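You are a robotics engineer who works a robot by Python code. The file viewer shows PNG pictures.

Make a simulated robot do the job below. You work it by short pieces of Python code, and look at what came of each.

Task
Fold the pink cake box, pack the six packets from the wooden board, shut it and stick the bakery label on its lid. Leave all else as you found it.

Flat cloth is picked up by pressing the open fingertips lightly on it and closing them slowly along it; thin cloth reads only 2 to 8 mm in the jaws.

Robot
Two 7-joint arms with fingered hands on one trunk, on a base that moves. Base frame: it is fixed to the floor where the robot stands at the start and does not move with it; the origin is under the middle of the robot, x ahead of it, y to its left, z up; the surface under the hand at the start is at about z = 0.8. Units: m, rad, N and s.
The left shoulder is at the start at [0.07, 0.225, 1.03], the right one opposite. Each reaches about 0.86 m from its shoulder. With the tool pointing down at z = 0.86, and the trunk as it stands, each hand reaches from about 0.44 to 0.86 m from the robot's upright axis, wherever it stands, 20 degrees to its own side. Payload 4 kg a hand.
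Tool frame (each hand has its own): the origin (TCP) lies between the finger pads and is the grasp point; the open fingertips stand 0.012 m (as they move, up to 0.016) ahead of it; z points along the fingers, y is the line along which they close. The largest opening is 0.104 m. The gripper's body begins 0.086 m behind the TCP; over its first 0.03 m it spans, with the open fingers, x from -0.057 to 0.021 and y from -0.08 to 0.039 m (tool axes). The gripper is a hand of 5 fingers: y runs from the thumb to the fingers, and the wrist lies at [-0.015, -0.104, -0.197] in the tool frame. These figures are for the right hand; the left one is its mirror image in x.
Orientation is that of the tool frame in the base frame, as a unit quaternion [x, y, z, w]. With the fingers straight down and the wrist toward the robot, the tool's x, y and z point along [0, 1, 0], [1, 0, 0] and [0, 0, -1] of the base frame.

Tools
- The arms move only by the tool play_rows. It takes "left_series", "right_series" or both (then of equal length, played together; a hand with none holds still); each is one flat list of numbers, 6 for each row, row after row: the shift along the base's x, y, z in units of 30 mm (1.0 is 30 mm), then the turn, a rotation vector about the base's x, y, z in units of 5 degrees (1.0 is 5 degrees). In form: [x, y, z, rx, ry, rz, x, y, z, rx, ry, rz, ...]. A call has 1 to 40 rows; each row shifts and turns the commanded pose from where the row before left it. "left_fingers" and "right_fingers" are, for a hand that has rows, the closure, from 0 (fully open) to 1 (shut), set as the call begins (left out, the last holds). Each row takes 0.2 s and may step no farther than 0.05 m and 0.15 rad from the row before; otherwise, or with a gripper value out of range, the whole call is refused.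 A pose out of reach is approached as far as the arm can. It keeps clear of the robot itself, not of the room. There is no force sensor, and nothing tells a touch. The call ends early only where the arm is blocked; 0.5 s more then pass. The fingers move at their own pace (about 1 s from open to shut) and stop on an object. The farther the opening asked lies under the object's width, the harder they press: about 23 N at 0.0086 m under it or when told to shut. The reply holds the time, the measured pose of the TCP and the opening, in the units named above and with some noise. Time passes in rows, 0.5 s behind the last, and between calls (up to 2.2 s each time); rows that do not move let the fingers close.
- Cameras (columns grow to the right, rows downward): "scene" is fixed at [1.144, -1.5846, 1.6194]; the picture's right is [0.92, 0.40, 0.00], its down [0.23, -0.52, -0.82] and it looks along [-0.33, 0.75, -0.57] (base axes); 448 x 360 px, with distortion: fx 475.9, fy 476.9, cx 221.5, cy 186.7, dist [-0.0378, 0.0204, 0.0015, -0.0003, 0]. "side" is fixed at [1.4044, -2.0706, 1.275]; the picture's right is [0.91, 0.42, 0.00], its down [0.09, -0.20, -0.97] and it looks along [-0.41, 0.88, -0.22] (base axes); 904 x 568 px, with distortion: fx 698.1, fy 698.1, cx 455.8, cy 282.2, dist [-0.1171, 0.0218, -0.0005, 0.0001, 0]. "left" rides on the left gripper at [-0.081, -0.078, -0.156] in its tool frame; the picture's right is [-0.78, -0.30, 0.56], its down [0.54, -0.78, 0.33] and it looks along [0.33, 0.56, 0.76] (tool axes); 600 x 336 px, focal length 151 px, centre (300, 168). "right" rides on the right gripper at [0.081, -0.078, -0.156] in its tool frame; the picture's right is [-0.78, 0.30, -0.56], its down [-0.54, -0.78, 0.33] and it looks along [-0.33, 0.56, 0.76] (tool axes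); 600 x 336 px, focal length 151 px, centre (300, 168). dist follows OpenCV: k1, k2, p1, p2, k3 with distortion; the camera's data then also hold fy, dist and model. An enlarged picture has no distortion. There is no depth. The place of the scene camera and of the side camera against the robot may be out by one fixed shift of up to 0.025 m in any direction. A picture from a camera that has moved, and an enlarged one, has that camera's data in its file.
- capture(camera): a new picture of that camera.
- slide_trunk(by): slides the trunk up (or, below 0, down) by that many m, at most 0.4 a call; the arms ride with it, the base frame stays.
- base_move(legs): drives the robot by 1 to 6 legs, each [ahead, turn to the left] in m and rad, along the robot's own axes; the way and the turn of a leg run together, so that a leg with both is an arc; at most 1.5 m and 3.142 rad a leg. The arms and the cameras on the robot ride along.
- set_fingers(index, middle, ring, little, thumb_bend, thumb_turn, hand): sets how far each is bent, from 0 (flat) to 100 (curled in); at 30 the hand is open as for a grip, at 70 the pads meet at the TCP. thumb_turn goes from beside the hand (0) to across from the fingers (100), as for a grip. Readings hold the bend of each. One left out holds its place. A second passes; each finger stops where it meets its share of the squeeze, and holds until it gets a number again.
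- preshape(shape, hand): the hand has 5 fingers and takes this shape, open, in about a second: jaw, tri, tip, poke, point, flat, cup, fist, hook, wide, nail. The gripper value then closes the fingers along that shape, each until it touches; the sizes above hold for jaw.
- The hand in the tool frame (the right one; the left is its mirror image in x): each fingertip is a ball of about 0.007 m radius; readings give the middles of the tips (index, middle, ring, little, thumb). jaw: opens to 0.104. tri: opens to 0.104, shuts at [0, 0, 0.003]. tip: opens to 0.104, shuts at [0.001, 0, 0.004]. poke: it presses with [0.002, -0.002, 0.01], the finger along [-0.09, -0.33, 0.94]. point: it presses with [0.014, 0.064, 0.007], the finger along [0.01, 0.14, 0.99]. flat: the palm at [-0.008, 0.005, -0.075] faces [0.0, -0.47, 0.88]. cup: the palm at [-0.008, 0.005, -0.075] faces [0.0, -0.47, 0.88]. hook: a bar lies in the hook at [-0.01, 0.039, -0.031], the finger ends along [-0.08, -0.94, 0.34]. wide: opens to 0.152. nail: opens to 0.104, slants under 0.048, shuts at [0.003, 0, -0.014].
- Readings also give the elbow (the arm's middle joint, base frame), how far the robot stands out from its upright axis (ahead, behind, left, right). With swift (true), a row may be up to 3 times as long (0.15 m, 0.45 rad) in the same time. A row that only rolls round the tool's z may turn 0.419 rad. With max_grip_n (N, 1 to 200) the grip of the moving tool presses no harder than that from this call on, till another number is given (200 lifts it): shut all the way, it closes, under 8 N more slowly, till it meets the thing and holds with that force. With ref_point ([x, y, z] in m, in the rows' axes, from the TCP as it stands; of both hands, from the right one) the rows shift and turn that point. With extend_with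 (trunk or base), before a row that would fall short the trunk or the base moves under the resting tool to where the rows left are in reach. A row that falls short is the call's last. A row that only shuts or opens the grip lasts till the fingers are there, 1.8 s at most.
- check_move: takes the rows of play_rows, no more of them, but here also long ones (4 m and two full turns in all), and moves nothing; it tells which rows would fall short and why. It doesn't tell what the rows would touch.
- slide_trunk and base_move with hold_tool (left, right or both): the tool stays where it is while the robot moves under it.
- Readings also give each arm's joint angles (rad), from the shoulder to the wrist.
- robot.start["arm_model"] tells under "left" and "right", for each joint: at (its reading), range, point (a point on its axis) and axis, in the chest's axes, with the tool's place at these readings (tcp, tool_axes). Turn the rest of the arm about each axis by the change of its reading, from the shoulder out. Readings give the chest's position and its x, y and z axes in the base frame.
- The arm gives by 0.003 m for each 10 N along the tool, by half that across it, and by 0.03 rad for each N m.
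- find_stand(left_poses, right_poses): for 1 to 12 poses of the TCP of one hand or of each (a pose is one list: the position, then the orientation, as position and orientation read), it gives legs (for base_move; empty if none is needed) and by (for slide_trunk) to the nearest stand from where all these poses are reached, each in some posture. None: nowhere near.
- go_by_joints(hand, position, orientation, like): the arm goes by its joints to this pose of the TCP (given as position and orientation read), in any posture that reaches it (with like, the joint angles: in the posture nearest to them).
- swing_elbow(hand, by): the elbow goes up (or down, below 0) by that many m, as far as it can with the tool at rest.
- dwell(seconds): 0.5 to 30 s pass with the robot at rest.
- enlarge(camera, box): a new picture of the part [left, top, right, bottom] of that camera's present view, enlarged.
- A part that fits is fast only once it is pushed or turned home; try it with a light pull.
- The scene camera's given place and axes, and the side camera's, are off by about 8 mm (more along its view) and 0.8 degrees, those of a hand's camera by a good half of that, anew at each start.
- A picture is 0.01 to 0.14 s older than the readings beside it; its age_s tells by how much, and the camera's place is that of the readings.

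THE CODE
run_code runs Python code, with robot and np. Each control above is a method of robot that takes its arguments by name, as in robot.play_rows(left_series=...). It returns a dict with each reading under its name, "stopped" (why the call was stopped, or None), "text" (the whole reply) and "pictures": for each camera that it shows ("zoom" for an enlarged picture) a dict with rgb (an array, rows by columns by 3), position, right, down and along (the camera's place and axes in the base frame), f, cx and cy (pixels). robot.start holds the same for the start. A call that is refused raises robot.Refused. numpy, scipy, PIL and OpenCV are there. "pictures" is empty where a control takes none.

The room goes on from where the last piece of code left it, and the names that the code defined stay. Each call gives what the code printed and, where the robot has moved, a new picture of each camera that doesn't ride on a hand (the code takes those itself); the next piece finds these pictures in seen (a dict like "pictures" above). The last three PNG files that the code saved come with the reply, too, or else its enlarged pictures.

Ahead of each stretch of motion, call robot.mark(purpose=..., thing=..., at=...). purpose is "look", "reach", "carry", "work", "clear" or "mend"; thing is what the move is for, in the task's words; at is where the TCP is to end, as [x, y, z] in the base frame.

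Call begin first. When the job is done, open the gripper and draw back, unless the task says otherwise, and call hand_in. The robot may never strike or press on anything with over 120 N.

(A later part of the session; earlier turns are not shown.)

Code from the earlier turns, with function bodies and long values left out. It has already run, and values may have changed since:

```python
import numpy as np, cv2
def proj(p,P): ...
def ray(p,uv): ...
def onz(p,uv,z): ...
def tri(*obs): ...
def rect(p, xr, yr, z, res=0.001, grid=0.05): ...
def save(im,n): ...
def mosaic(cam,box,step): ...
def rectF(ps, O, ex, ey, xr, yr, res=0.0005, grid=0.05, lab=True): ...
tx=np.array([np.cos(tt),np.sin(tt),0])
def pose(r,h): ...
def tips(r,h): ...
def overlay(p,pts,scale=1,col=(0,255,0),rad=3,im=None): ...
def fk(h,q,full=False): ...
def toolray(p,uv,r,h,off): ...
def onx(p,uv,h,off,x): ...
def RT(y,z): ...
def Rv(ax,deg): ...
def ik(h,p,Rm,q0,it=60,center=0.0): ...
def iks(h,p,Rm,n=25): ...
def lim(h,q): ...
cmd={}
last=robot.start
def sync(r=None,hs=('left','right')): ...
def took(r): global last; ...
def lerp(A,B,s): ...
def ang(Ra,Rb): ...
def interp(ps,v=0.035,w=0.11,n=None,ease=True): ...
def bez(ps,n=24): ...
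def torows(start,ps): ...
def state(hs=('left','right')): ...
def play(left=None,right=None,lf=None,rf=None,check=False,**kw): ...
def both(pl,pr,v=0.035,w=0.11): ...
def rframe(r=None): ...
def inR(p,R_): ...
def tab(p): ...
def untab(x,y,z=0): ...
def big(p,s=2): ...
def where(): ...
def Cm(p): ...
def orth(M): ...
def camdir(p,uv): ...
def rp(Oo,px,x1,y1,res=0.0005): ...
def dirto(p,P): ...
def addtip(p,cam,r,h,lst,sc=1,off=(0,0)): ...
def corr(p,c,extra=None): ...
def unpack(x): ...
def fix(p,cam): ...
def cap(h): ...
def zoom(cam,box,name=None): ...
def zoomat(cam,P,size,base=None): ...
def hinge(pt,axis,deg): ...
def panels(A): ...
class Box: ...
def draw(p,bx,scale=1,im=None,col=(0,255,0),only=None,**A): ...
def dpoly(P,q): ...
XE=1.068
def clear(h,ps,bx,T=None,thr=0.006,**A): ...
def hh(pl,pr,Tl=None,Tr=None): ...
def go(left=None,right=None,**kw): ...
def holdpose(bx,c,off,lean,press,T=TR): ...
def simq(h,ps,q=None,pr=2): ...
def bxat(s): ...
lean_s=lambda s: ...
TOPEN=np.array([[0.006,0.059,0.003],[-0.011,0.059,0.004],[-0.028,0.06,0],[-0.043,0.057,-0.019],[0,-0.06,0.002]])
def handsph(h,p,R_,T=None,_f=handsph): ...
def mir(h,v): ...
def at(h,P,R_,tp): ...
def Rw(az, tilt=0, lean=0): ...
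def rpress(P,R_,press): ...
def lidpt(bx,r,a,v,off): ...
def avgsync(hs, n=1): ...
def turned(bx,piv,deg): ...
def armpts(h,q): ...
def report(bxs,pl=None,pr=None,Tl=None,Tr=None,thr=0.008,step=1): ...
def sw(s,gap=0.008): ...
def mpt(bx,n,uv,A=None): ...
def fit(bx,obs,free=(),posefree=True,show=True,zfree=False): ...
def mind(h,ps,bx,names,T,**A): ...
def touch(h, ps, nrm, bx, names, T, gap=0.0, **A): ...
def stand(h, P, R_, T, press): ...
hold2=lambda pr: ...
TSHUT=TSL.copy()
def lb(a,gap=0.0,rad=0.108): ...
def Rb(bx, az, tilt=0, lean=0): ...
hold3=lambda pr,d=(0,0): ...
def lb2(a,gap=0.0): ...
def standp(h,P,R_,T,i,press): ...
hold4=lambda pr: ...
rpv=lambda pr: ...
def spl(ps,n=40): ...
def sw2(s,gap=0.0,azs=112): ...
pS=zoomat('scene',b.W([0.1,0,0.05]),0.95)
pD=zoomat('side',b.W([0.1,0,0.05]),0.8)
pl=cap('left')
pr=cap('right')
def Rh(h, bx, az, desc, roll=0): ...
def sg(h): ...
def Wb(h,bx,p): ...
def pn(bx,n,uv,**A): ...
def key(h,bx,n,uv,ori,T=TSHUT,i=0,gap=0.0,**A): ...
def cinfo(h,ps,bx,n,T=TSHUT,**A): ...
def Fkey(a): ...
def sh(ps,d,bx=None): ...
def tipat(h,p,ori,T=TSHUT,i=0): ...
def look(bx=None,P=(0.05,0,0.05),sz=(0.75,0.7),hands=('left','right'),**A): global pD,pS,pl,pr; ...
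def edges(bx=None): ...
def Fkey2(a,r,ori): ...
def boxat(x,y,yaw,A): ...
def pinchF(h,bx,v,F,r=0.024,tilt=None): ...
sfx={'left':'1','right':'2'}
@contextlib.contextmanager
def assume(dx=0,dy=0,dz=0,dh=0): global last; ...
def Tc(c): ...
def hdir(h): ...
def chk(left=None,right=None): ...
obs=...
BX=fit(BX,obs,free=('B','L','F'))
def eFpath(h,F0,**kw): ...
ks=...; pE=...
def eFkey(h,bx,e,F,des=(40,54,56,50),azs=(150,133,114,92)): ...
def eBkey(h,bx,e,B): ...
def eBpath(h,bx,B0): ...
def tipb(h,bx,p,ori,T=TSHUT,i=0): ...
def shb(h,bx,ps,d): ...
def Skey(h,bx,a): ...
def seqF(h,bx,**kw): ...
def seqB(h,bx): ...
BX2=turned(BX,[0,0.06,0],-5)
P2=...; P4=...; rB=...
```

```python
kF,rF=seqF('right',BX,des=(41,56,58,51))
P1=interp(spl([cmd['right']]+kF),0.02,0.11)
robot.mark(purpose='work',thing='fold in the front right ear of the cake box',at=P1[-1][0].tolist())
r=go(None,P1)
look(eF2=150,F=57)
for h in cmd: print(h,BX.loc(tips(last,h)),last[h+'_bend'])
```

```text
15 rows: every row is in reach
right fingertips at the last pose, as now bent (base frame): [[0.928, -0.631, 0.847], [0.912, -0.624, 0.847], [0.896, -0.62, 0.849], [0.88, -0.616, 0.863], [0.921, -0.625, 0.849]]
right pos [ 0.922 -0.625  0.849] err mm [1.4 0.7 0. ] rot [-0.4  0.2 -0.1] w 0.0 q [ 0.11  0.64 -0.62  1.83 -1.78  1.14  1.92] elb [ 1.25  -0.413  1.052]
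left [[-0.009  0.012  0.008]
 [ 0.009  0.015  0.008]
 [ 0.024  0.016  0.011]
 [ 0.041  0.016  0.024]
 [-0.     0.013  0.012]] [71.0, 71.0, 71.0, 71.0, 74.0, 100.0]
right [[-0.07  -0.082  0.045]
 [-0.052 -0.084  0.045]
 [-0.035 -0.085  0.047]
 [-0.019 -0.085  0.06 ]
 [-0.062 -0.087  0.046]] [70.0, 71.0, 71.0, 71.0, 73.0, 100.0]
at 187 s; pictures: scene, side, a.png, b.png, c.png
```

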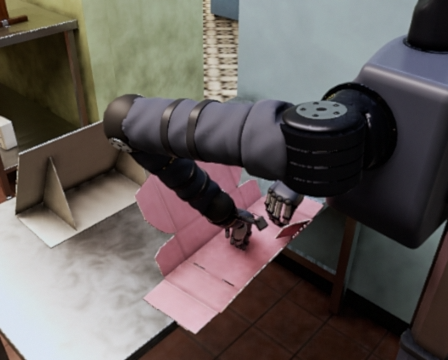

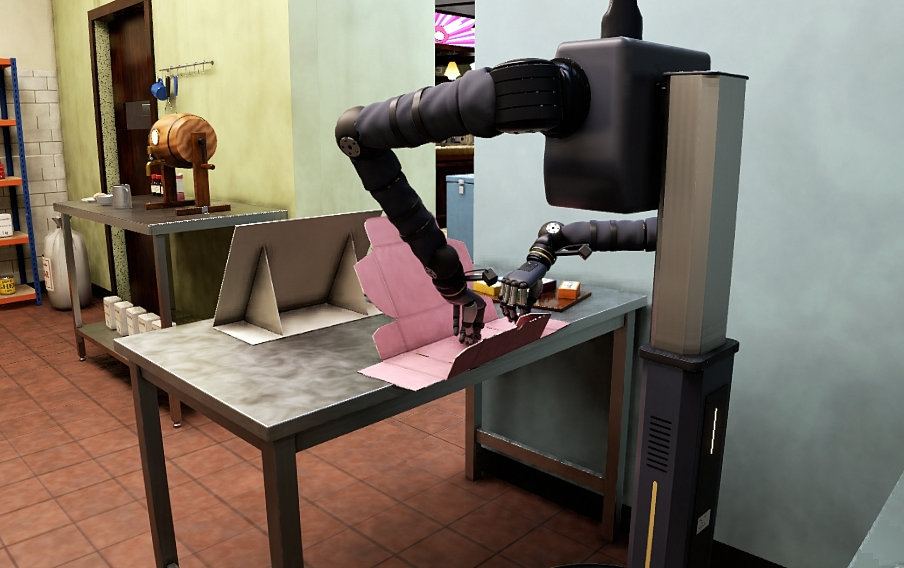

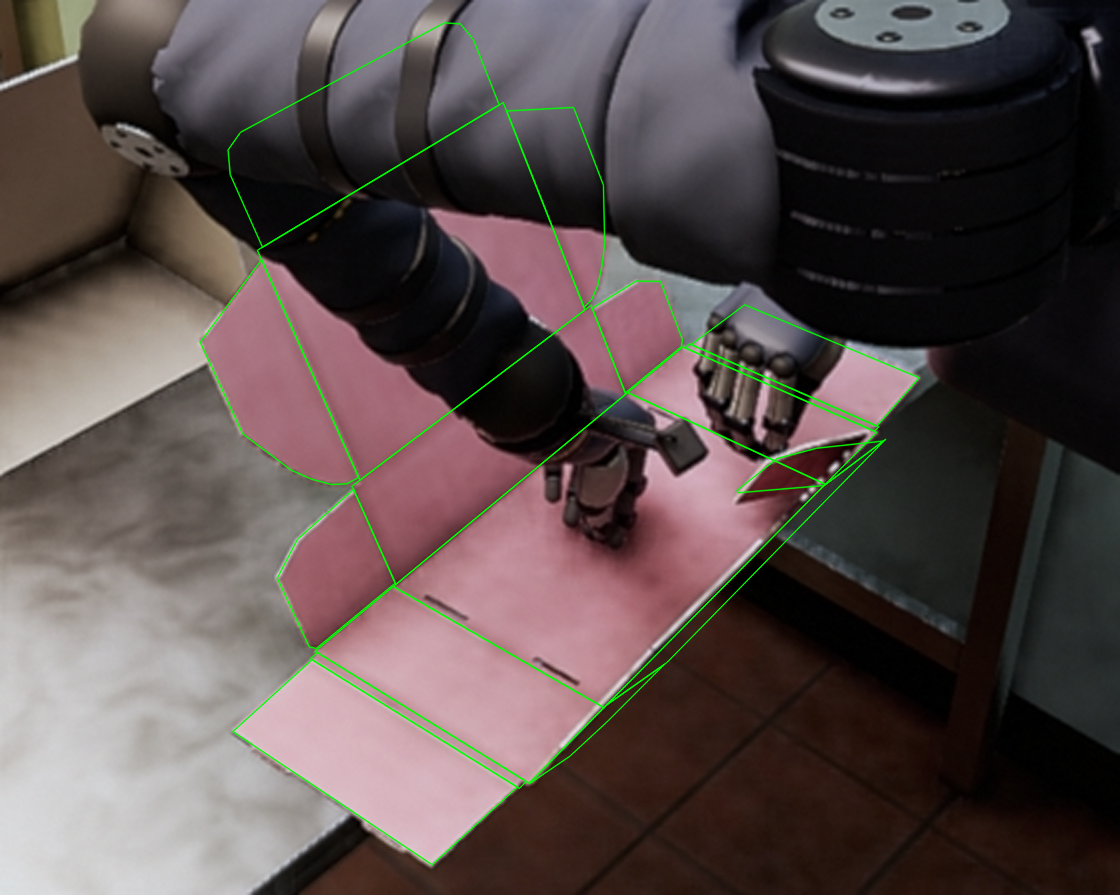

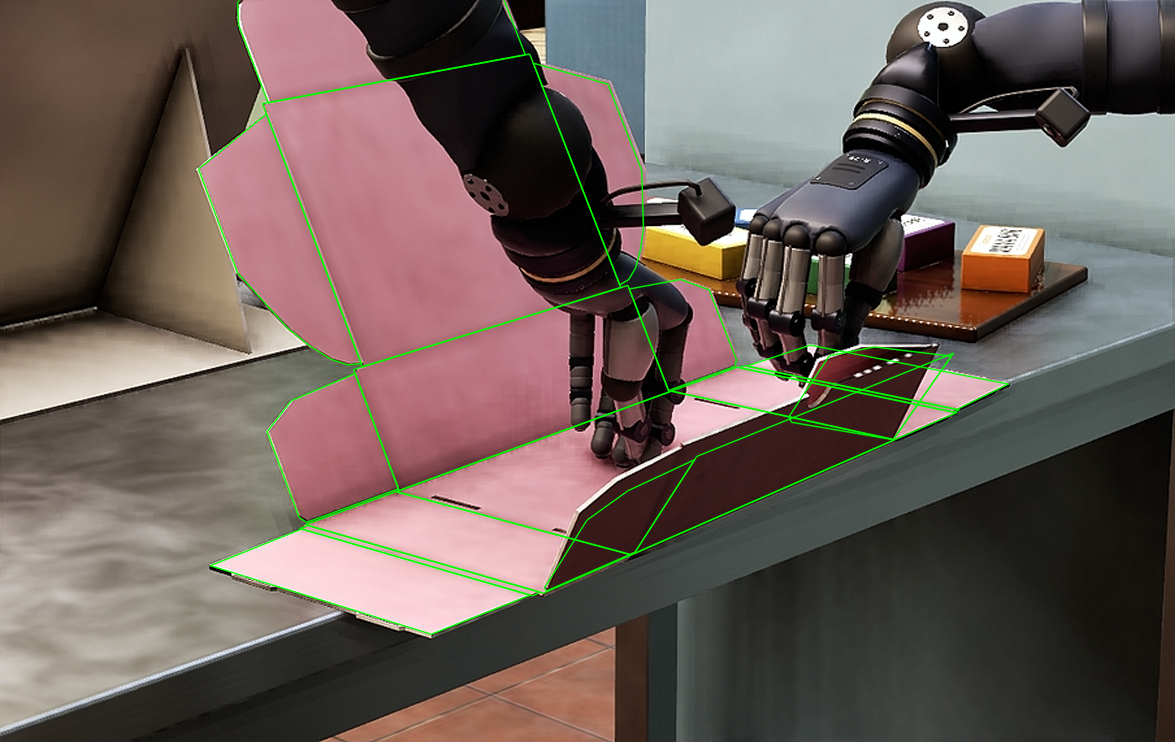

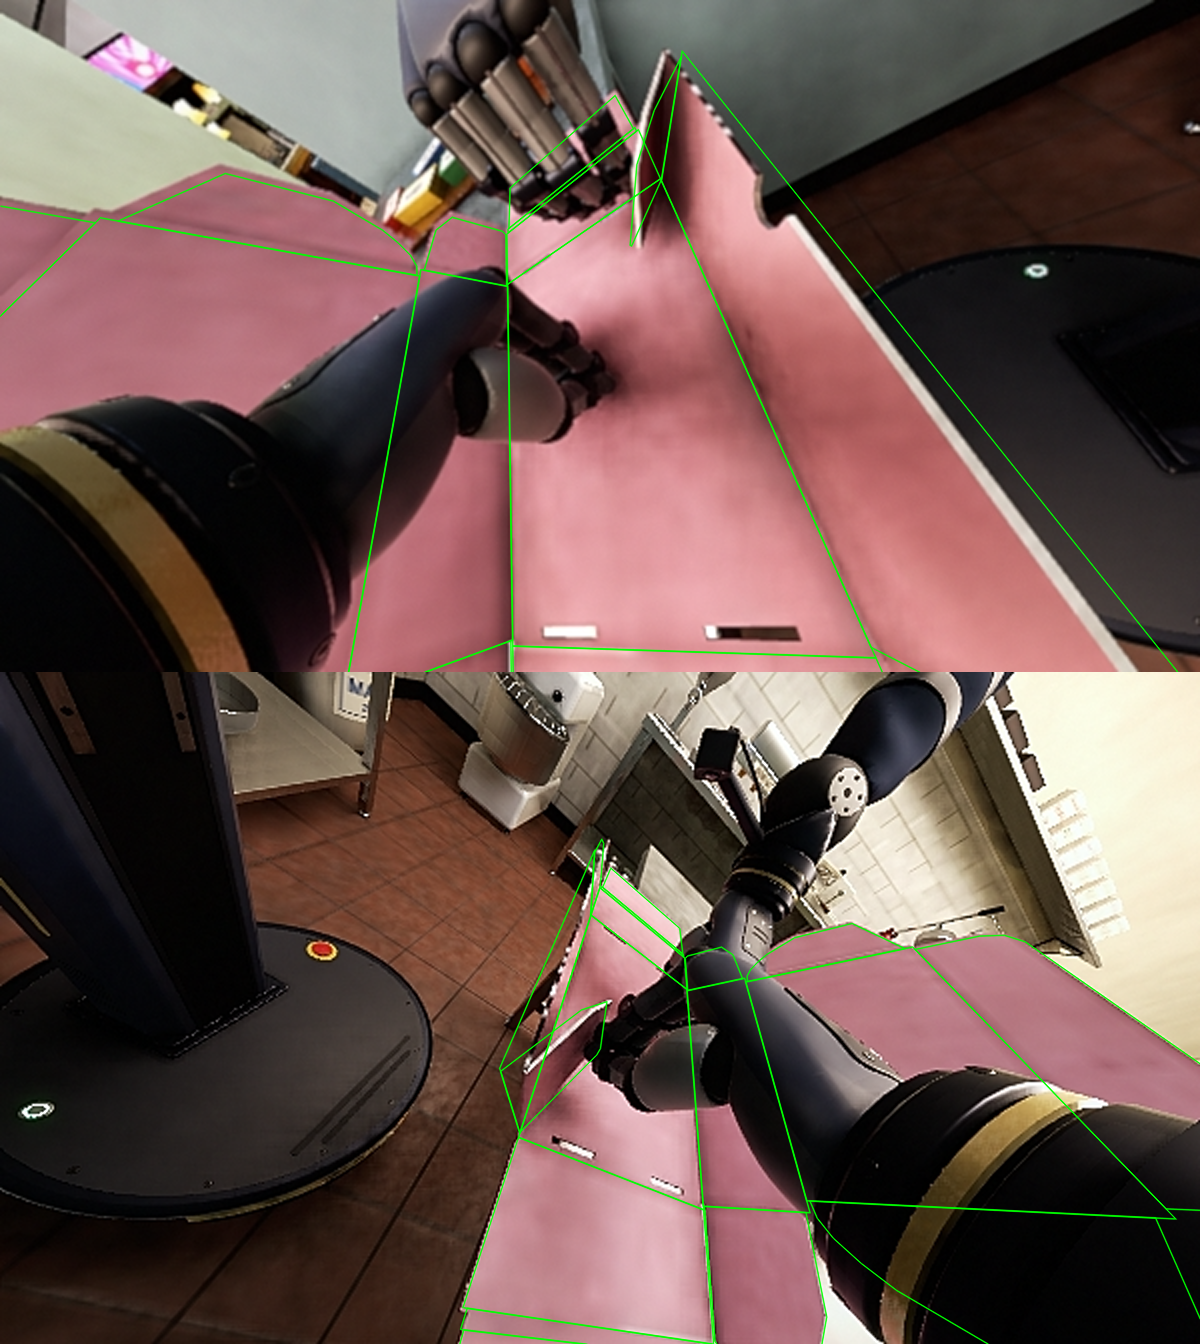

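```python
P2=interp(spl(rF),0.03,0.11)
robot.mark(purpose='reach',thing='back right ear of the cake box',at=P2[-1][0].tolist())
r=go(None,P2)
BX.A['eF2']=75; BX.A['F']=65
look()
for h in cmd: print(h,BX.loc(tips(last,h)),last[h+'_bend'])
```

```text
13 rows: every row is in reach
right fingertips at the last pose, as now bent (base frame): [[0.761, -0.472, 0.83], [0.749, -0.46, 0.827], [0.735, -0.45, 0.826], [0.721, -0.438, 0.836], [0.757, -0.463, 0.83]]
right pos [ 0.757 -0.463  0.83 ] err mm [ 0.9  2.5 -0.9] rot [-0.  -0.2 -0.3] w 0.0 q [ 0.63  0.43 -0.54  0.8  -1.48  1.26  1.68] elb [ 1.088 -0.413  1.082]
left [[-0.009  0.012  0.008]
 [ 0.009  0.015  0.008]
 [ 0.024  0.016  0.011]
 [ 0.041  0.016  0.024]
 [-0.     0.013  0.012]] [71.0, 71.0, 71.0, 71.0, 74.0, 100.0]
right [[ 0.132 -0.198  0.027]
 [ 0.147 -0.206  0.024]
 [ 0.163 -0.214  0.022]
 [ 0.179 -0.221  0.032]
 [ 0.137 -0.206  0.027]] [70.0, 71.0, 71.0, 71.0, 73.0, 100.0]
at 190 s; pictures: scene, side, a.png, b.png, c.png
```

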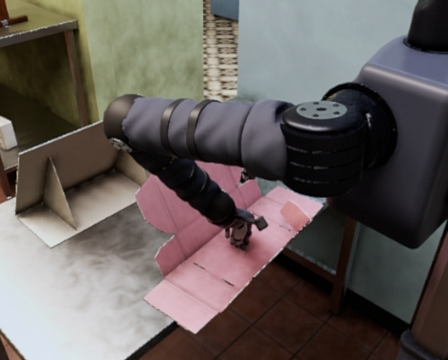

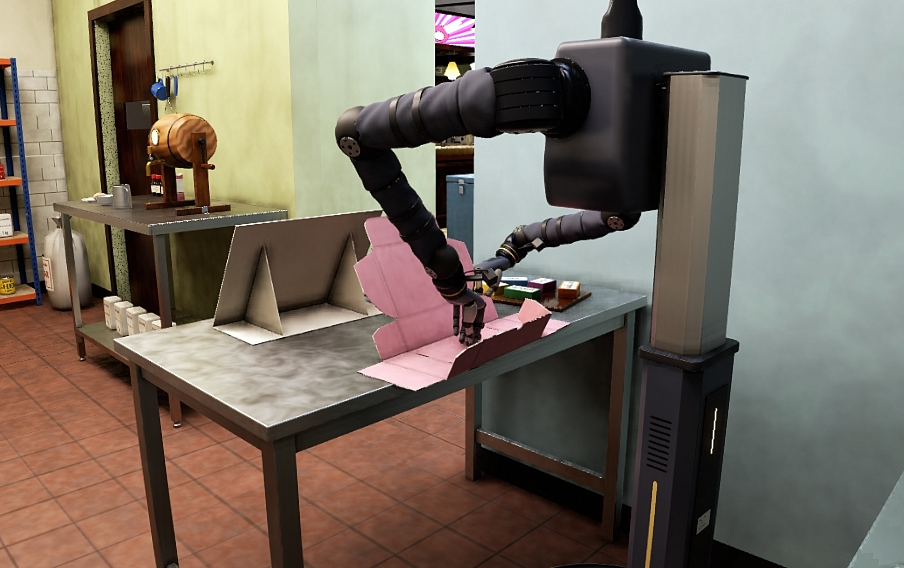

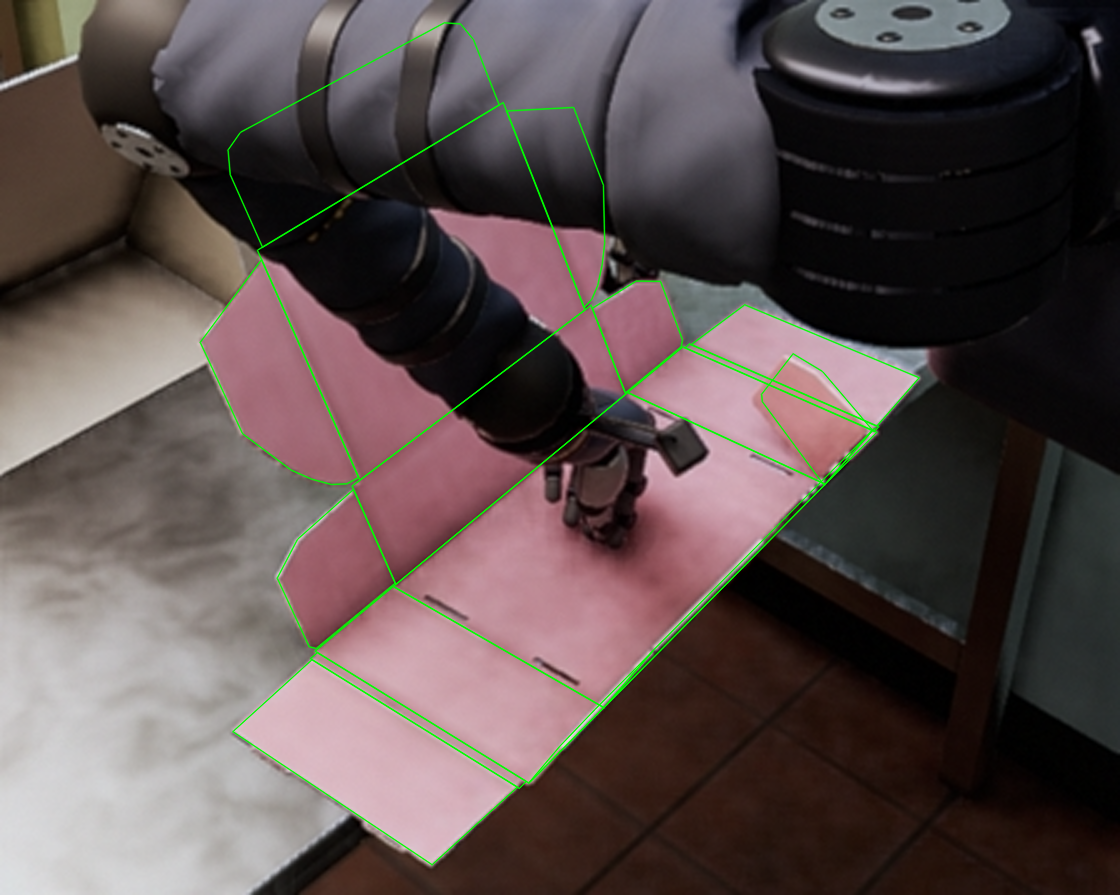

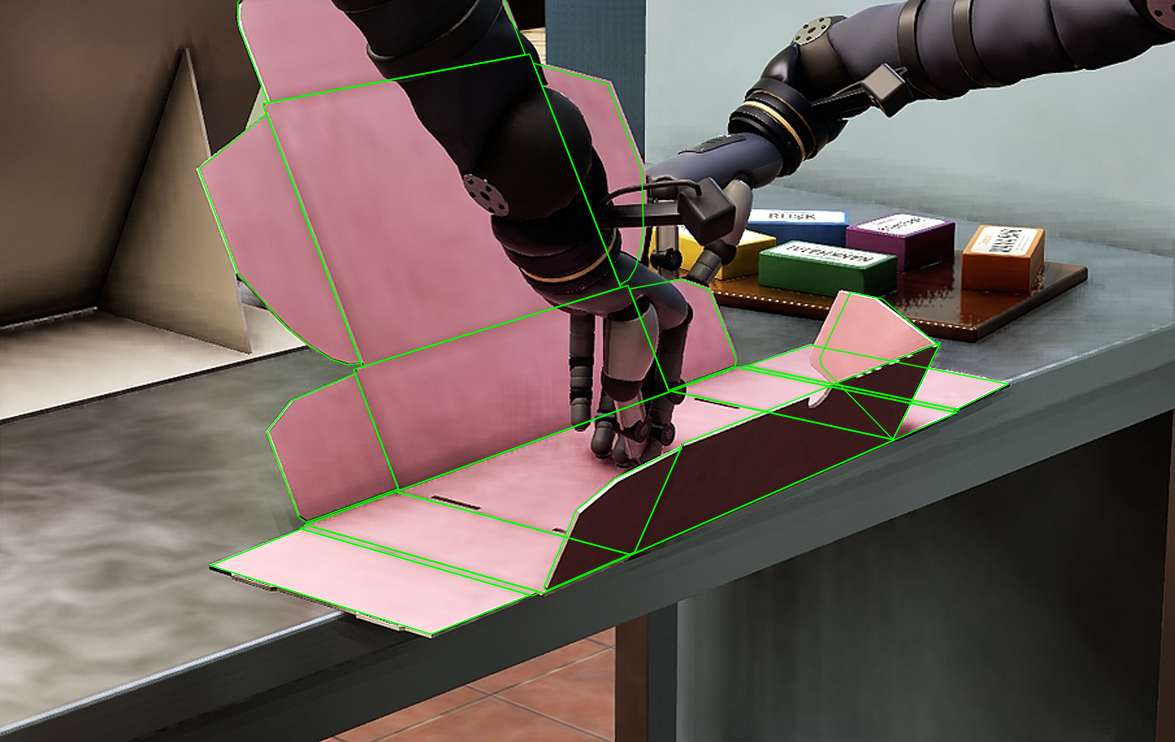

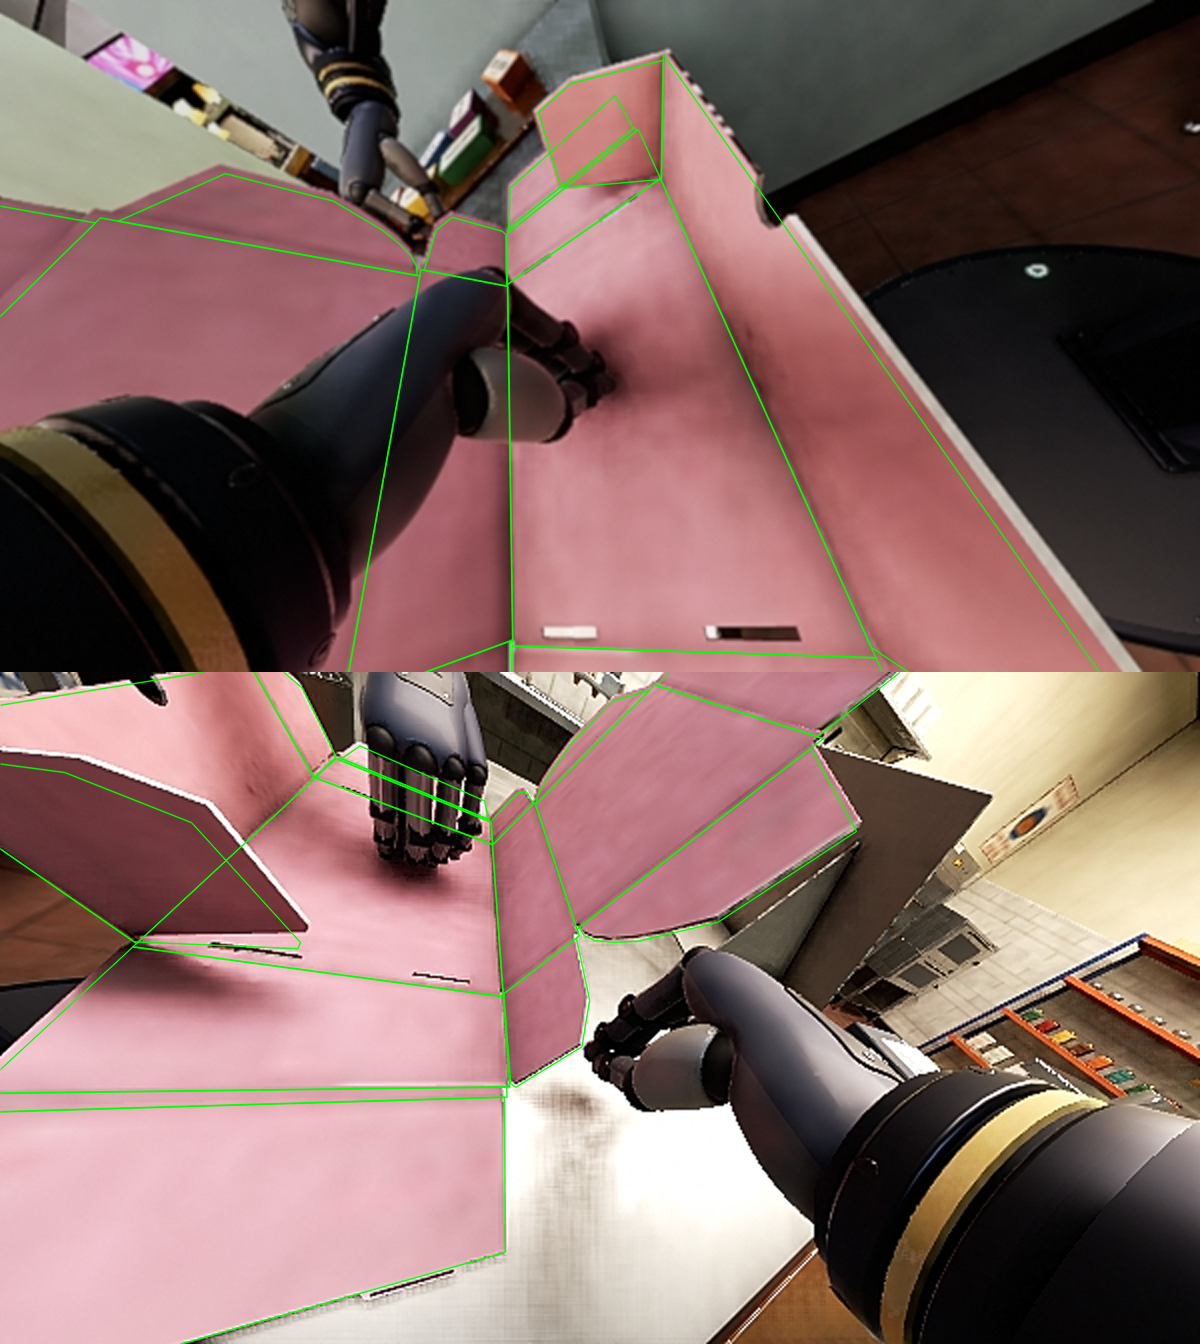

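```python
BX.A['eF2']=81
def eBkey(h,bx,e,B,aze=140,dee=46):
    ori=(np.interp(e,[0,90,150],[102,114,aze]),np.interp(e,[0,90,150],[44,44,dee]),np.interp(e,[0,90,150],[16,4,0])); d=np.interp(e,[0,60,150],[0.062,0.06,0.068])
    n='eB'+sfx[h]; A={n:e,'B':B}; return key(h,bx,n,(0.085+np.interp(e,[0,90],[0.038,0.028]),0.13+d),ori,**A),n,A
def eBpath(h,bx,B0,**kw): return [eBkey(h,bx,e,B0+dB,**kw) for e,dB in ((0,0),(25,3),(50,4),(75,3),(100,0),(125,-2),(140,-3),(155,-4))]
def edgeu(h,bx,v): return (XE-Wb(h,bx,[0,v,0])@tx)/(bx.R[:,0]@tx)
def seqB(h,bx,aze=140,dee=46):
    kk=eBpath(h,bx,bx.A['B'],aze=aze,dee=dee); ks=[k[0] for k in kk]
    u0=min(-0.066,edgeu(h,bx,0.2)-0.012)
    S0=tipb(h,bx,(u0-0.003,0.1685,-0.04),(170,10,0),TOPEN,0)
    rel=[ks[-1],tipb(h,bx,(0.048,0.108,0.06),(aze,dee-3,0)),tipb(h,bx,(0.032,0.15,0.06),(aze,38,0)),tipb(h,bx,(0.0,0.2,0.055),(aze+4,32,0)),tipb(h,bx,(-0.085,0.205,0.045),(152,26,0))]
    app=[rel[-1],tipb(h,bx,(-0.112,0.19,0.025),(160,18,0),TOPEN,0),tipb(h,bx,(-0.11,0.175,-0.028),(167,11,0),TOPEN,0),S0]
    return kk,ks,rel,app,u0
def Skey(h,bx,a,u0):
    ori=(np.interp(a,[0,30,60,90,104],[170,164,152,138,135]),np.interp(a,[0,30,104],[10,12,20]),0)
    n='S'+sfx[h]; A={n:a}; return key(h,bx,n,(np.interp(a,[0,22,32,45],[u0-0.003,u0-0.002,u0+0.004,-0.052]),0.1325+np.interp(a,[0,30,60],[0.036,0.046,0.056])),ori,T=TOPEN,i=0,**A),n,A
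for aze,dee in ((140,46),(135,40),(130,36)):
    kk,kB,rB,aS,u0=seqB('right',BX,aze,dee); kS=[Skey('right',BX,a,u0)[0] for a in (10,22,32,45,60,75,90,104)]
    P3=interp(spl([cmd['right']]+kB),0.02,0.11); P4=interp(spl(rB),0.03,0.11); P4b=interp(spl(aS),0.03,0.11); P5=interp(spl([aS[-1]]+kS),0.02,0.1)
    print(aze,dee,u0,'|',chk(None,P3),'|',chk(None,P3+P4+P4b+P5))
    for k,n,A in kk[-3:]: print('  ',BX.loc(k[0]),cinfo('right',k,BX,n,**A),{a:b for a,b in clear('right',k,BX,TSHUT,0.012,**A).items() if a[:3]!=n},hh(cmd['left'],k,TSHUT,TSHUT))
    q=np.array(last['right_joint angles']); o,Q=rframe(); out=[]
    for p,R_ in P3+P4+P4b+P5:
        q,e,pts=ik('right',Q.T@(p-o)-[0,0,last['chest position'][2]],Q.T@R_,q,it=30); out.append(q[[2,4,5,6]].round(1).tolist())
    print(out[::3])
for a in (0,10,22,32,45,60,75,90,104):
    k,n,A=Skey('right',BX,a,u0); print(a,BX.loc(k[0]+k[1]@TOPEN[0]),cinfo('right',k,BX,n,TOPEN,**A),{a:b for a,b in clear('right',k,BX,TOPEN,0.012,eF2=110,eB2=95,**A).items() if a[:2]!=n})
```

```text
140 46 -0.07655957307527284 | every row is in reach | every row is in reach
   [ 0.049 -0.11   0.057] f1 at [ 0.145 -0.187] off-normal 0 {} (72, 'f1', 'f0')
   [ 0.056 -0.095  0.054] f1 at [ 0.145 -0.188] off-normal 0 {} (61, 'f1', 'f0')
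   [ 0.066 -0.083  0.049] f2tip at [ 0.14  -0.171] off-normal 0 {} (55, 'f2', 'f0')
[[-0.5, -1.5, 1.2, 1.7], [-0.5, -1.5, 1.1, 1.9], [-0.5, -1.7, 0.9, 2.1], [-0.5, -2.3, 0.7, 2.7], [-0.5, -2.2, 0.6, 2.7], [-0.4, -1.4, 0.3, 1.9], [-0.0, -1.1, 0.4, 1.4], [0.1, -0.9, 0.6, 1.1], [0.3, -0.8, 1.0, 0.7], [0.3, -0.7, 1.1, 0.5], [0.3, -0.8, 1.0, 0.6], [0.1, -0.9, 0.8, 0.9], [-0.0, -1.0, 0.8, 1.1]]
135 40 -0.07655957307527284 | every row is in reach | every row is in reach
   [ 0.05  -0.109  0.057] f1 at [ 0.145 -0.188] off-normal 0 {} (72, 'f1', 'f0tip')
   [ 0.057 -0.094  0.053] f1 at [ 0.145 -0.189] off-normal 0 {} (62, 'f1', 'f0tip')
   [ 0.066 -0.083  0.049] f2tip at [ 0.141 -0.172] off-normal 0 {} (55, 'f2', 'f0')
[[-0.5, -1.5, 1.2, 1.7], [-0.5, -1.5, 1.1, 1.9], [-0.5, -1.6, 0.9, 2.0], [-0.5, -2.0, 0.6, 2.4], [-0.5, -1.9, 0.5, 2.3], [-0.3, -1.4, 0.5, 1.9], [0.0, -1.1, 0.5, 1.4], [0.2, -1.0, 0.7, 1.1], [0.3, -0.8, 1.0, 0.7], [0.3, -0.7, 1.1, 0.5], [0.3, -0.8, 1.0, 0.7], [0.2, -0.9, 0.9, 0.9], [0.0, -1.0, 0.9, 1.1]]
130 36 -0.07655957307527284 | every row is in reach | every row is in reach
   [ 0.05  -0.109  0.057] f1 at [ 0.145 -0.188] off-normal 0 {} (72, 'f1', 'f0tip')
   [ 0.057 -0.094  0.053] f2tip at [ 0.141 -0.171] off-normal 0 {} (62, 'f1', 'f0tip')
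   [ 0.065 -0.084  0.049] f2tip at [ 0.13  -0.169] off-normal 0 {} (56, 'f2', 'f0tip')
[[-0.5, -1.5, 1.2, 1.7], [-0.5, -1.5, 1.1, 1.9], [-0.5, -1.6, 0.9, 2.0], [-0.5, -1.8, 0.7, 2.1], [-0.4, -1.6, 0.6, 2.0], [-0.2, -1.4, 0.7, 1.8], [0.0, -1.2, 0.5, 1.4], [0.2, -1.0, 0.7, 1.1], [0.3, -0.8, 1.0, 0.7], [0.3, -0.8, 1.1, 0.5], [0.3, -0.8, 1.0, 0.7], [0.2, -0.9, 0.9, 0.9], [0.0, -1.0, 0.9, 1.1]]
0 [-0.08  -0.168 -0.028] f1 at [-0.085 -0.188] off-normal 40 {'P2:f3tip': 10, 'P2:f2tip': 7, 'P2:f2': 5, 'I2:f3tip': 10, 'I2:f2tip': 10, 'I2:f2': 7, 'table:f2tip': 4}
10 [-0.079 -0.176 -0.018] f1 at [-0.085 -0.194] off-normal 30 {'P2:f2tip': 11, 'P2:f2': 7, 'P2:f1': 7, 'I2:f2tip': 11, 'I2:f2': 7, 'table:f2tip': 1}
22 [-0.079 -0.181 -0.003] f1 at [-0.085 -0.202] off-normal 19 {'P2:f1tip': 10, 'P2:f2': 10, 'P2:f1': 2, 'I2:f2': 10, 'I2:f1': 6, 'table:f2tip': -1}
32 [-0.073 -0.181  0.01 ] f1 at [-0.085 -0.206] off-normal 59 {'P2:f1tip': 9, 'P2:f1': -1, 'I2:f2': 11, 'I2:f1': 0, 'table:f1tip': 4}
45 [-0.052 -0.179  0.026] f0 at [-0.085 -0.206] off-normal 25 {'P2:f1tip': 10, 'P2:f0': 1, 'P2:f0tip': 12, 'P2:f1': 4, 'I2:f1tip': 12, 'I2:f0': 4, 'I2:f1': -1}
60 [-0.052 -0.168  0.044] f0tip at [-0.061 -0.195] off-normal 0 {'P2:f1tip': 9, 'P2:f0': 1, 'P2:f0tip': 5, 'P2:f1': 8, 'I2:f1tip': 10, 'I2:f0': 2, 'I2:f0tip': 11, 'I2:f1': 6}
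75 [-0.052 -0.155  0.052] f0tip at [-0.052 -0.189] off-normal 0 {'P2:f1tip': 12, 'P2:f0': 5, 'P2:f0tip': 6, 'I2:f0': 8, 'I2:f0tip': 11}
90 [-0.052 -0.14   0.056] f0tip at [-0.052 -0.188] off-normal 0 {'P2:f0': 10, 'P2:f0tip': 8}
104 [-0.052 -0.127  0.056] f0tip at [-0.052 -0.188] off-normal 0 {'eF2:f0tip': 7, 'P2:f0tip': 10}
at 190 s; pictures: scene, side
```

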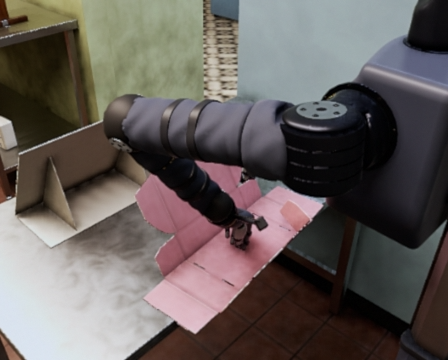

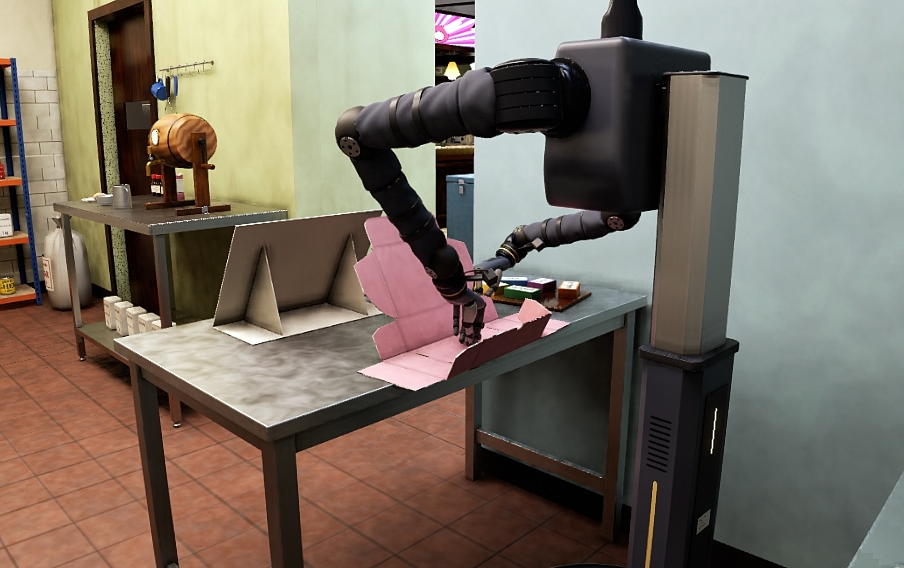

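```python
def eBkey(h,bx,e,B,aze=140,dee=46):
    ori=(np.interp(e,[0,90,150],[102,114,aze]),np.interp(e,[0,90,150],[44,44,dee]),np.interp(e,[0,90,150],[16,4,0])); d=np.interp(e,[0,60,150],[0.062,0.06,0.066])
    n='eB'+sfx[h]; A={n:e,'B':B}; return key(h,bx,n,(0.085+np.interp(e,[0,90,150],[0.038,0.024,0.019]),0.13+d),ori,**A),n,A
kk,kB,rB,aS,u0=seqB('right',BX,136,41)
for k,n,A in kk: print('  ',BX.loc(k[0]),cinfo('right',k,BX,n,**A),{a:b for a,b in clear('right',k,BX,TSHUT,0.012,**A).items() if a[:3]!=n})
P3=interp(spl([cmd['right']]+kB),0.02,0.11)
robot.mark(purpose='work',thing='fold in the back right ear of the cake box',at=P3[-1][0].tolist())
r=go(None,P3)
look(eB2=155,B=58)
```

```text
[ 0.125 -0.199  0.027] f0 at [ 0.15 -0.19] off-normal 35 {'W2:f0': 10, 'W2:f1': 10}
   [ 0.096 -0.2    0.037] f0 at [ 0.148 -0.195] off-normal 22 {}
   [ 0.07  -0.188  0.044] f0 at [ 0.146 -0.199] off-normal 8 {}
   [ 0.05  -0.165  0.05 ] f0 at [ 0.142 -0.203] off-normal 0 {}
   [ 0.043 -0.14   0.053] f1 at [ 0.15  -0.187] off-normal 0 {}
   [ 0.047 -0.11   0.051] f1 at [ 0.138 -0.186] off-normal 0 {}
   [ 0.054 -0.095  0.046] f1 at [ 0.137 -0.187] off-normal 0 {}
   [ 0.062 -0.085  0.041] f2tip at [ 0.132 -0.17 ] off-normal 0 {}
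11 rows: every row is in reach
right fingertips at the last pose, as now bent (base frame): [[0.801, -0.605, 0.841], [0.795, -0.589, 0.841], [0.786, -0.574, 0.843], [0.78, -0.559, 0.856], [0.802, -0.595, 0.842]]
right pos [ 0.802 -0.596  0.843] err mm [1.1 1.6 0.6] rot [-0.1 -0.1 -0.2] w 0.0 q [ 0.03  0.44 -0.47  1.72 -2.14  0.64  2.43] elb [ 1.244 -0.469  1.018]
at 193 s; pictures: scene, side, a.png, b.png, c.png
```

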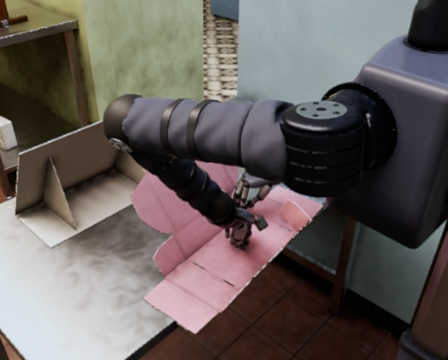

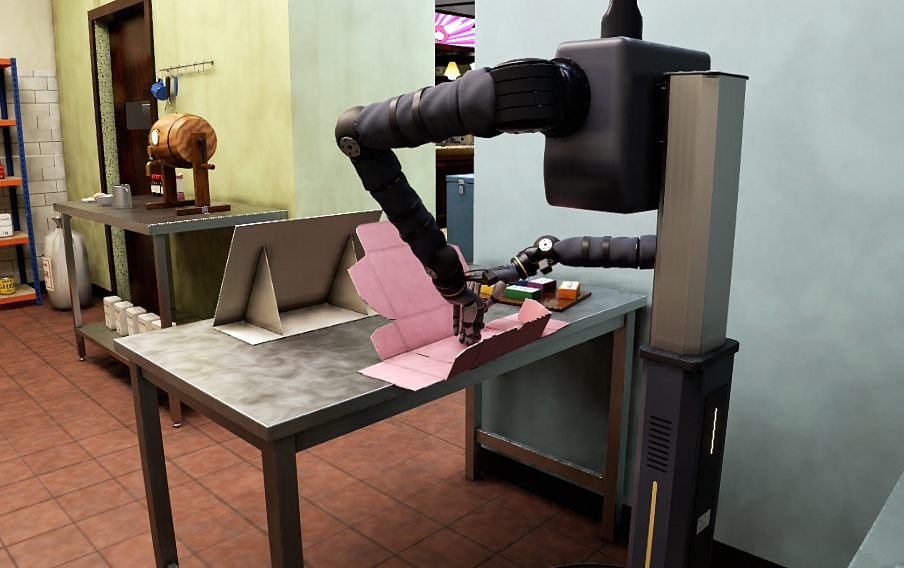

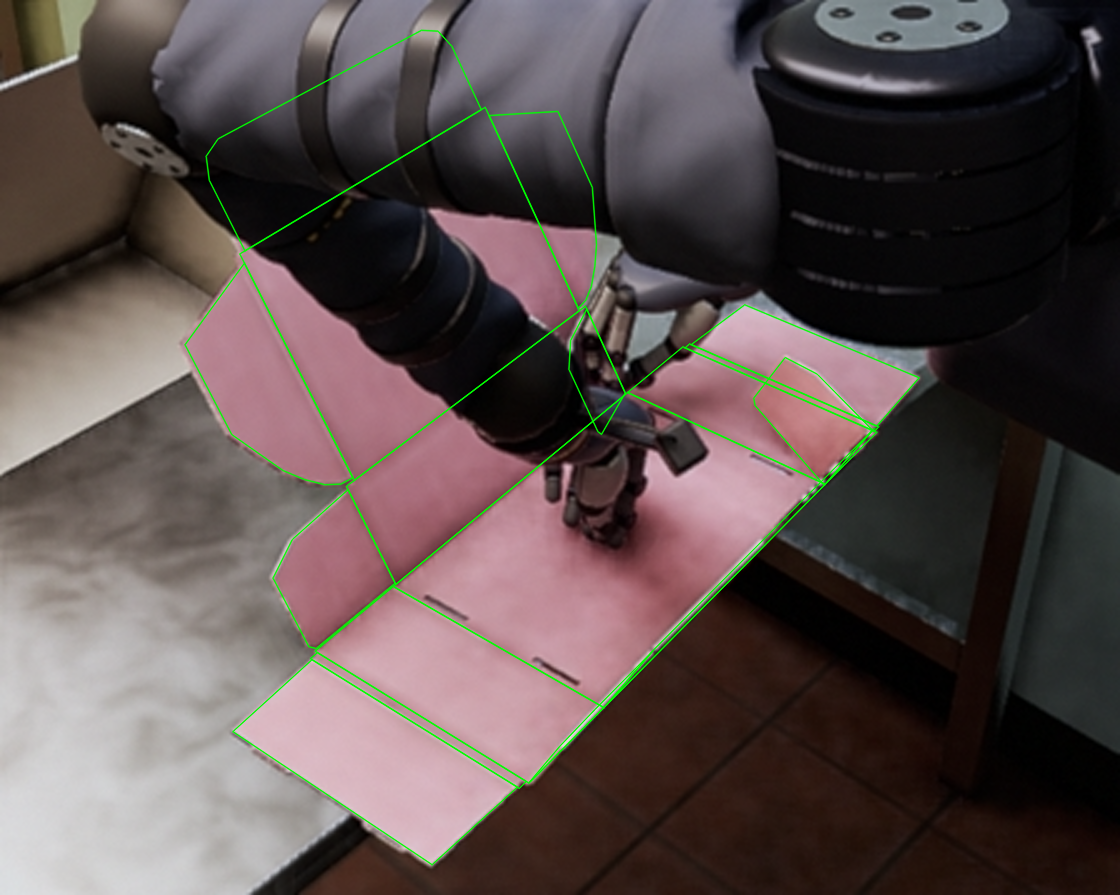

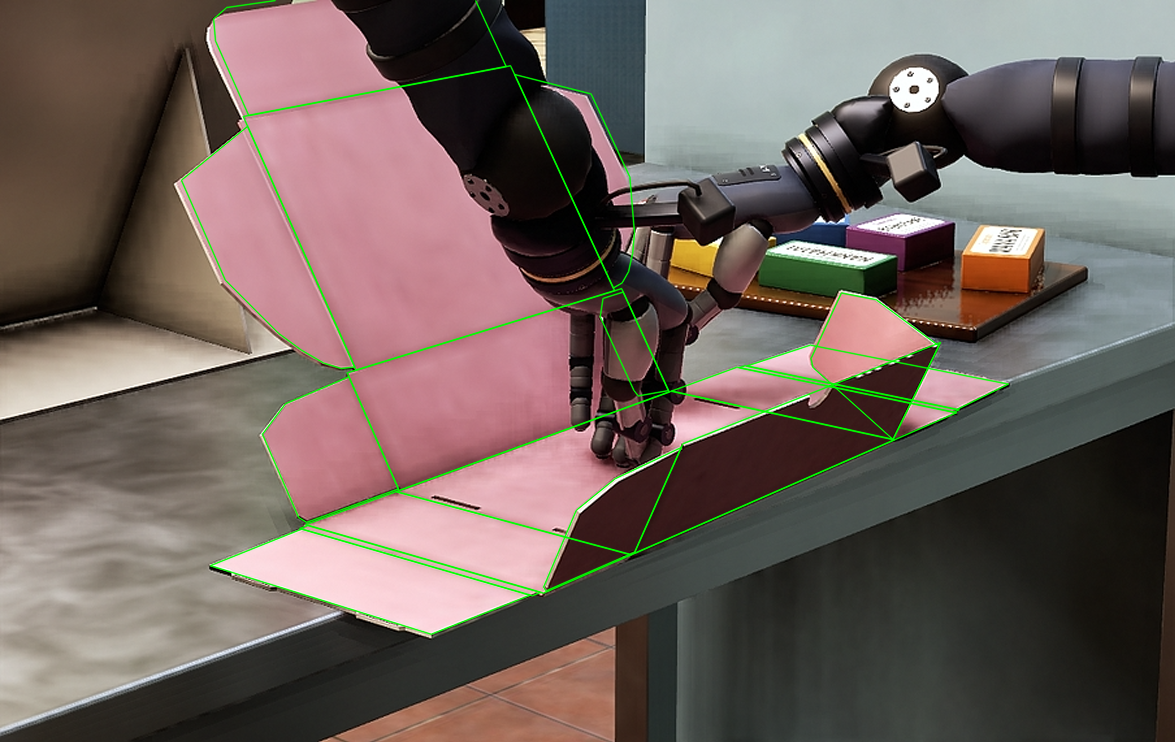

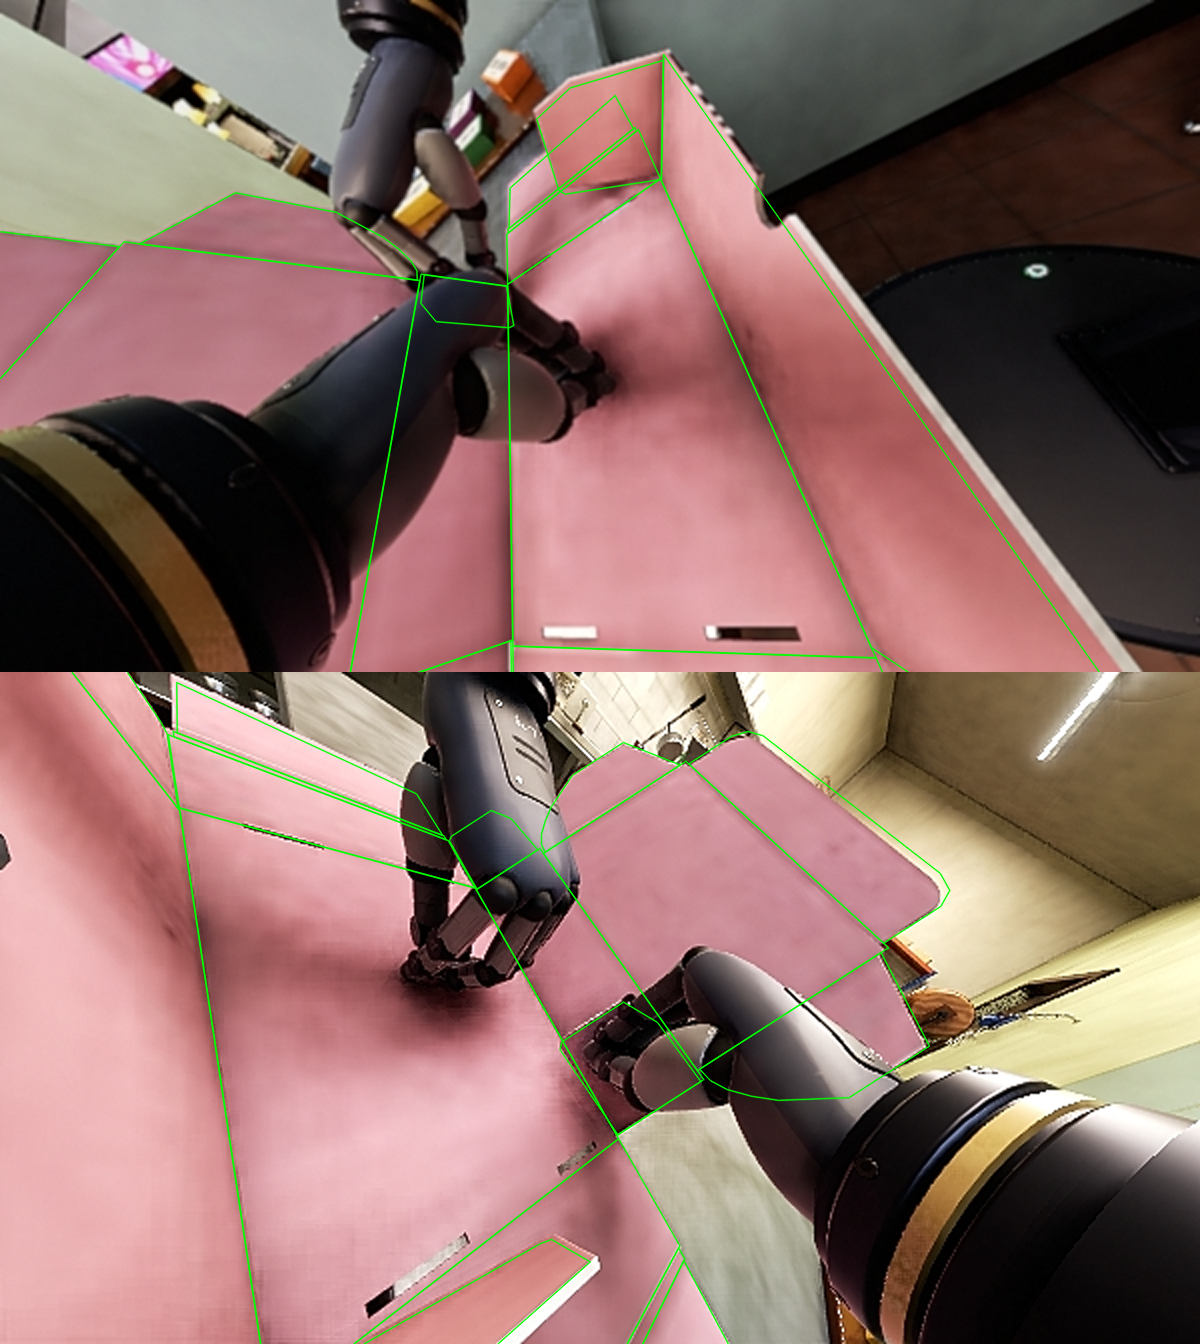

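```python
def seqS(h,bx,az0=183):
    u0=min(-0.066,edgeu(h,bx,0.19)-0.0115)
    W0=tipb(h,bx,(u0,0.185,-0.036),(az0,10,0),TOPEN,1)
    app=[tipb(h,bx,(-0.106,0.20,0.025),(az0-16,18,0),TOPEN,1),tipb(h,bx,(-0.104,0.19,-0.028),(az0-4,11,0),TOPEN,1),W0]
    lift=[W0,tipb(h,bx,(u0,0.185,-0.012),(az0,10,0),TOPEN,1),tipb(h,bx,(u0+0.001,0.188,0.012),(az0-4,11,0),TOPEN,1)]+[Skey(h,bx,a,u0)[0] for a in (48,62,76,90,104)]
    return app,lift
def Skey(h,bx,a,u0):
    ori=(np.interp(a,[45,60,90,104],[168,158,140,136]),np.interp(a,[30,104],[12,20]),0)
    n='S'+sfx[h]; A={n:a}; return key(h,bx,n,(np.interp(a,[45,60],[-0.058,-0.052]),0.1325+np.interp(a,[45,60],[0.052,0.056])),ori,T=TOPEN,i=0,**A),n,A
aS,kS=seqS('right',BX)
P4=interp(spl(rB),0.03,0.11); P4b=interp(spl([rB[-1]]+aS),0.03,0.11); P5=interp(spl(kS),0.016,0.1)
BX.A['eB2']=80; BX.A['B']=60
print(chk(None,P4+P4b+P5))
for x in P4[3:]: print(BX.loc(x[0]),clear('right',x,BX,TSHUT,0.01))
for i,x in enumerate(P4b): print(BX.loc(x[0]+x[1]@TOPEN[1]),clear('right',x,BX,Tc(max(0,1-0.2*i)),0.01))
for x in P5: print(BX.loc(x[0]+x[1]@TOPEN[1]),{a:b for a,b in clear('right',x,BX,TOPEN,0.01,S2=140,eF2=110).items()})
```

```text
every row is in reach
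[ 0.027 -0.174  0.062] {}
[ 0.013 -0.2    0.059] {}
[-0.013 -0.212  0.056] {}
[-0.042 -0.217  0.052] {}
[-0.071 -0.216  0.049] {}
[-0.086 -0.214  0.047] {}
[-0.049 -0.201  0.073] {}
[-0.074 -0.202  0.061] {}
[-0.096 -0.202  0.044] {}
[-0.106 -0.2    0.023] {}
[-0.108 -0.194 -0.001] {}
[-0.106 -0.19  -0.024] {}
[-0.088 -0.187 -0.034] {}
[-0.075 -0.185 -0.036] {'S2:f1': 6, 'table:f1tip': 5}
[-0.075 -0.185 -0.028] {'table:f1tip': 5}
[-0.075 -0.185 -0.012] {'table:f1tip': 5}
[-0.075 -0.186  0.003] {'table:f1tip': 5}
[-0.072 -0.189  0.015] {}
[-0.062 -0.195  0.021] {}
[-0.052 -0.196  0.027] {}
[-0.047 -0.189  0.038] {}
[-0.044 -0.18   0.046] {}
[-0.043 -0.17   0.051] {}
[-0.041 -0.16   0.054] {}
[-0.04  -0.148  0.056] {}
[-0.04  -0.138  0.056] {'eF2:f0tip': 7}
at 193 s; pictures: scene, side
```

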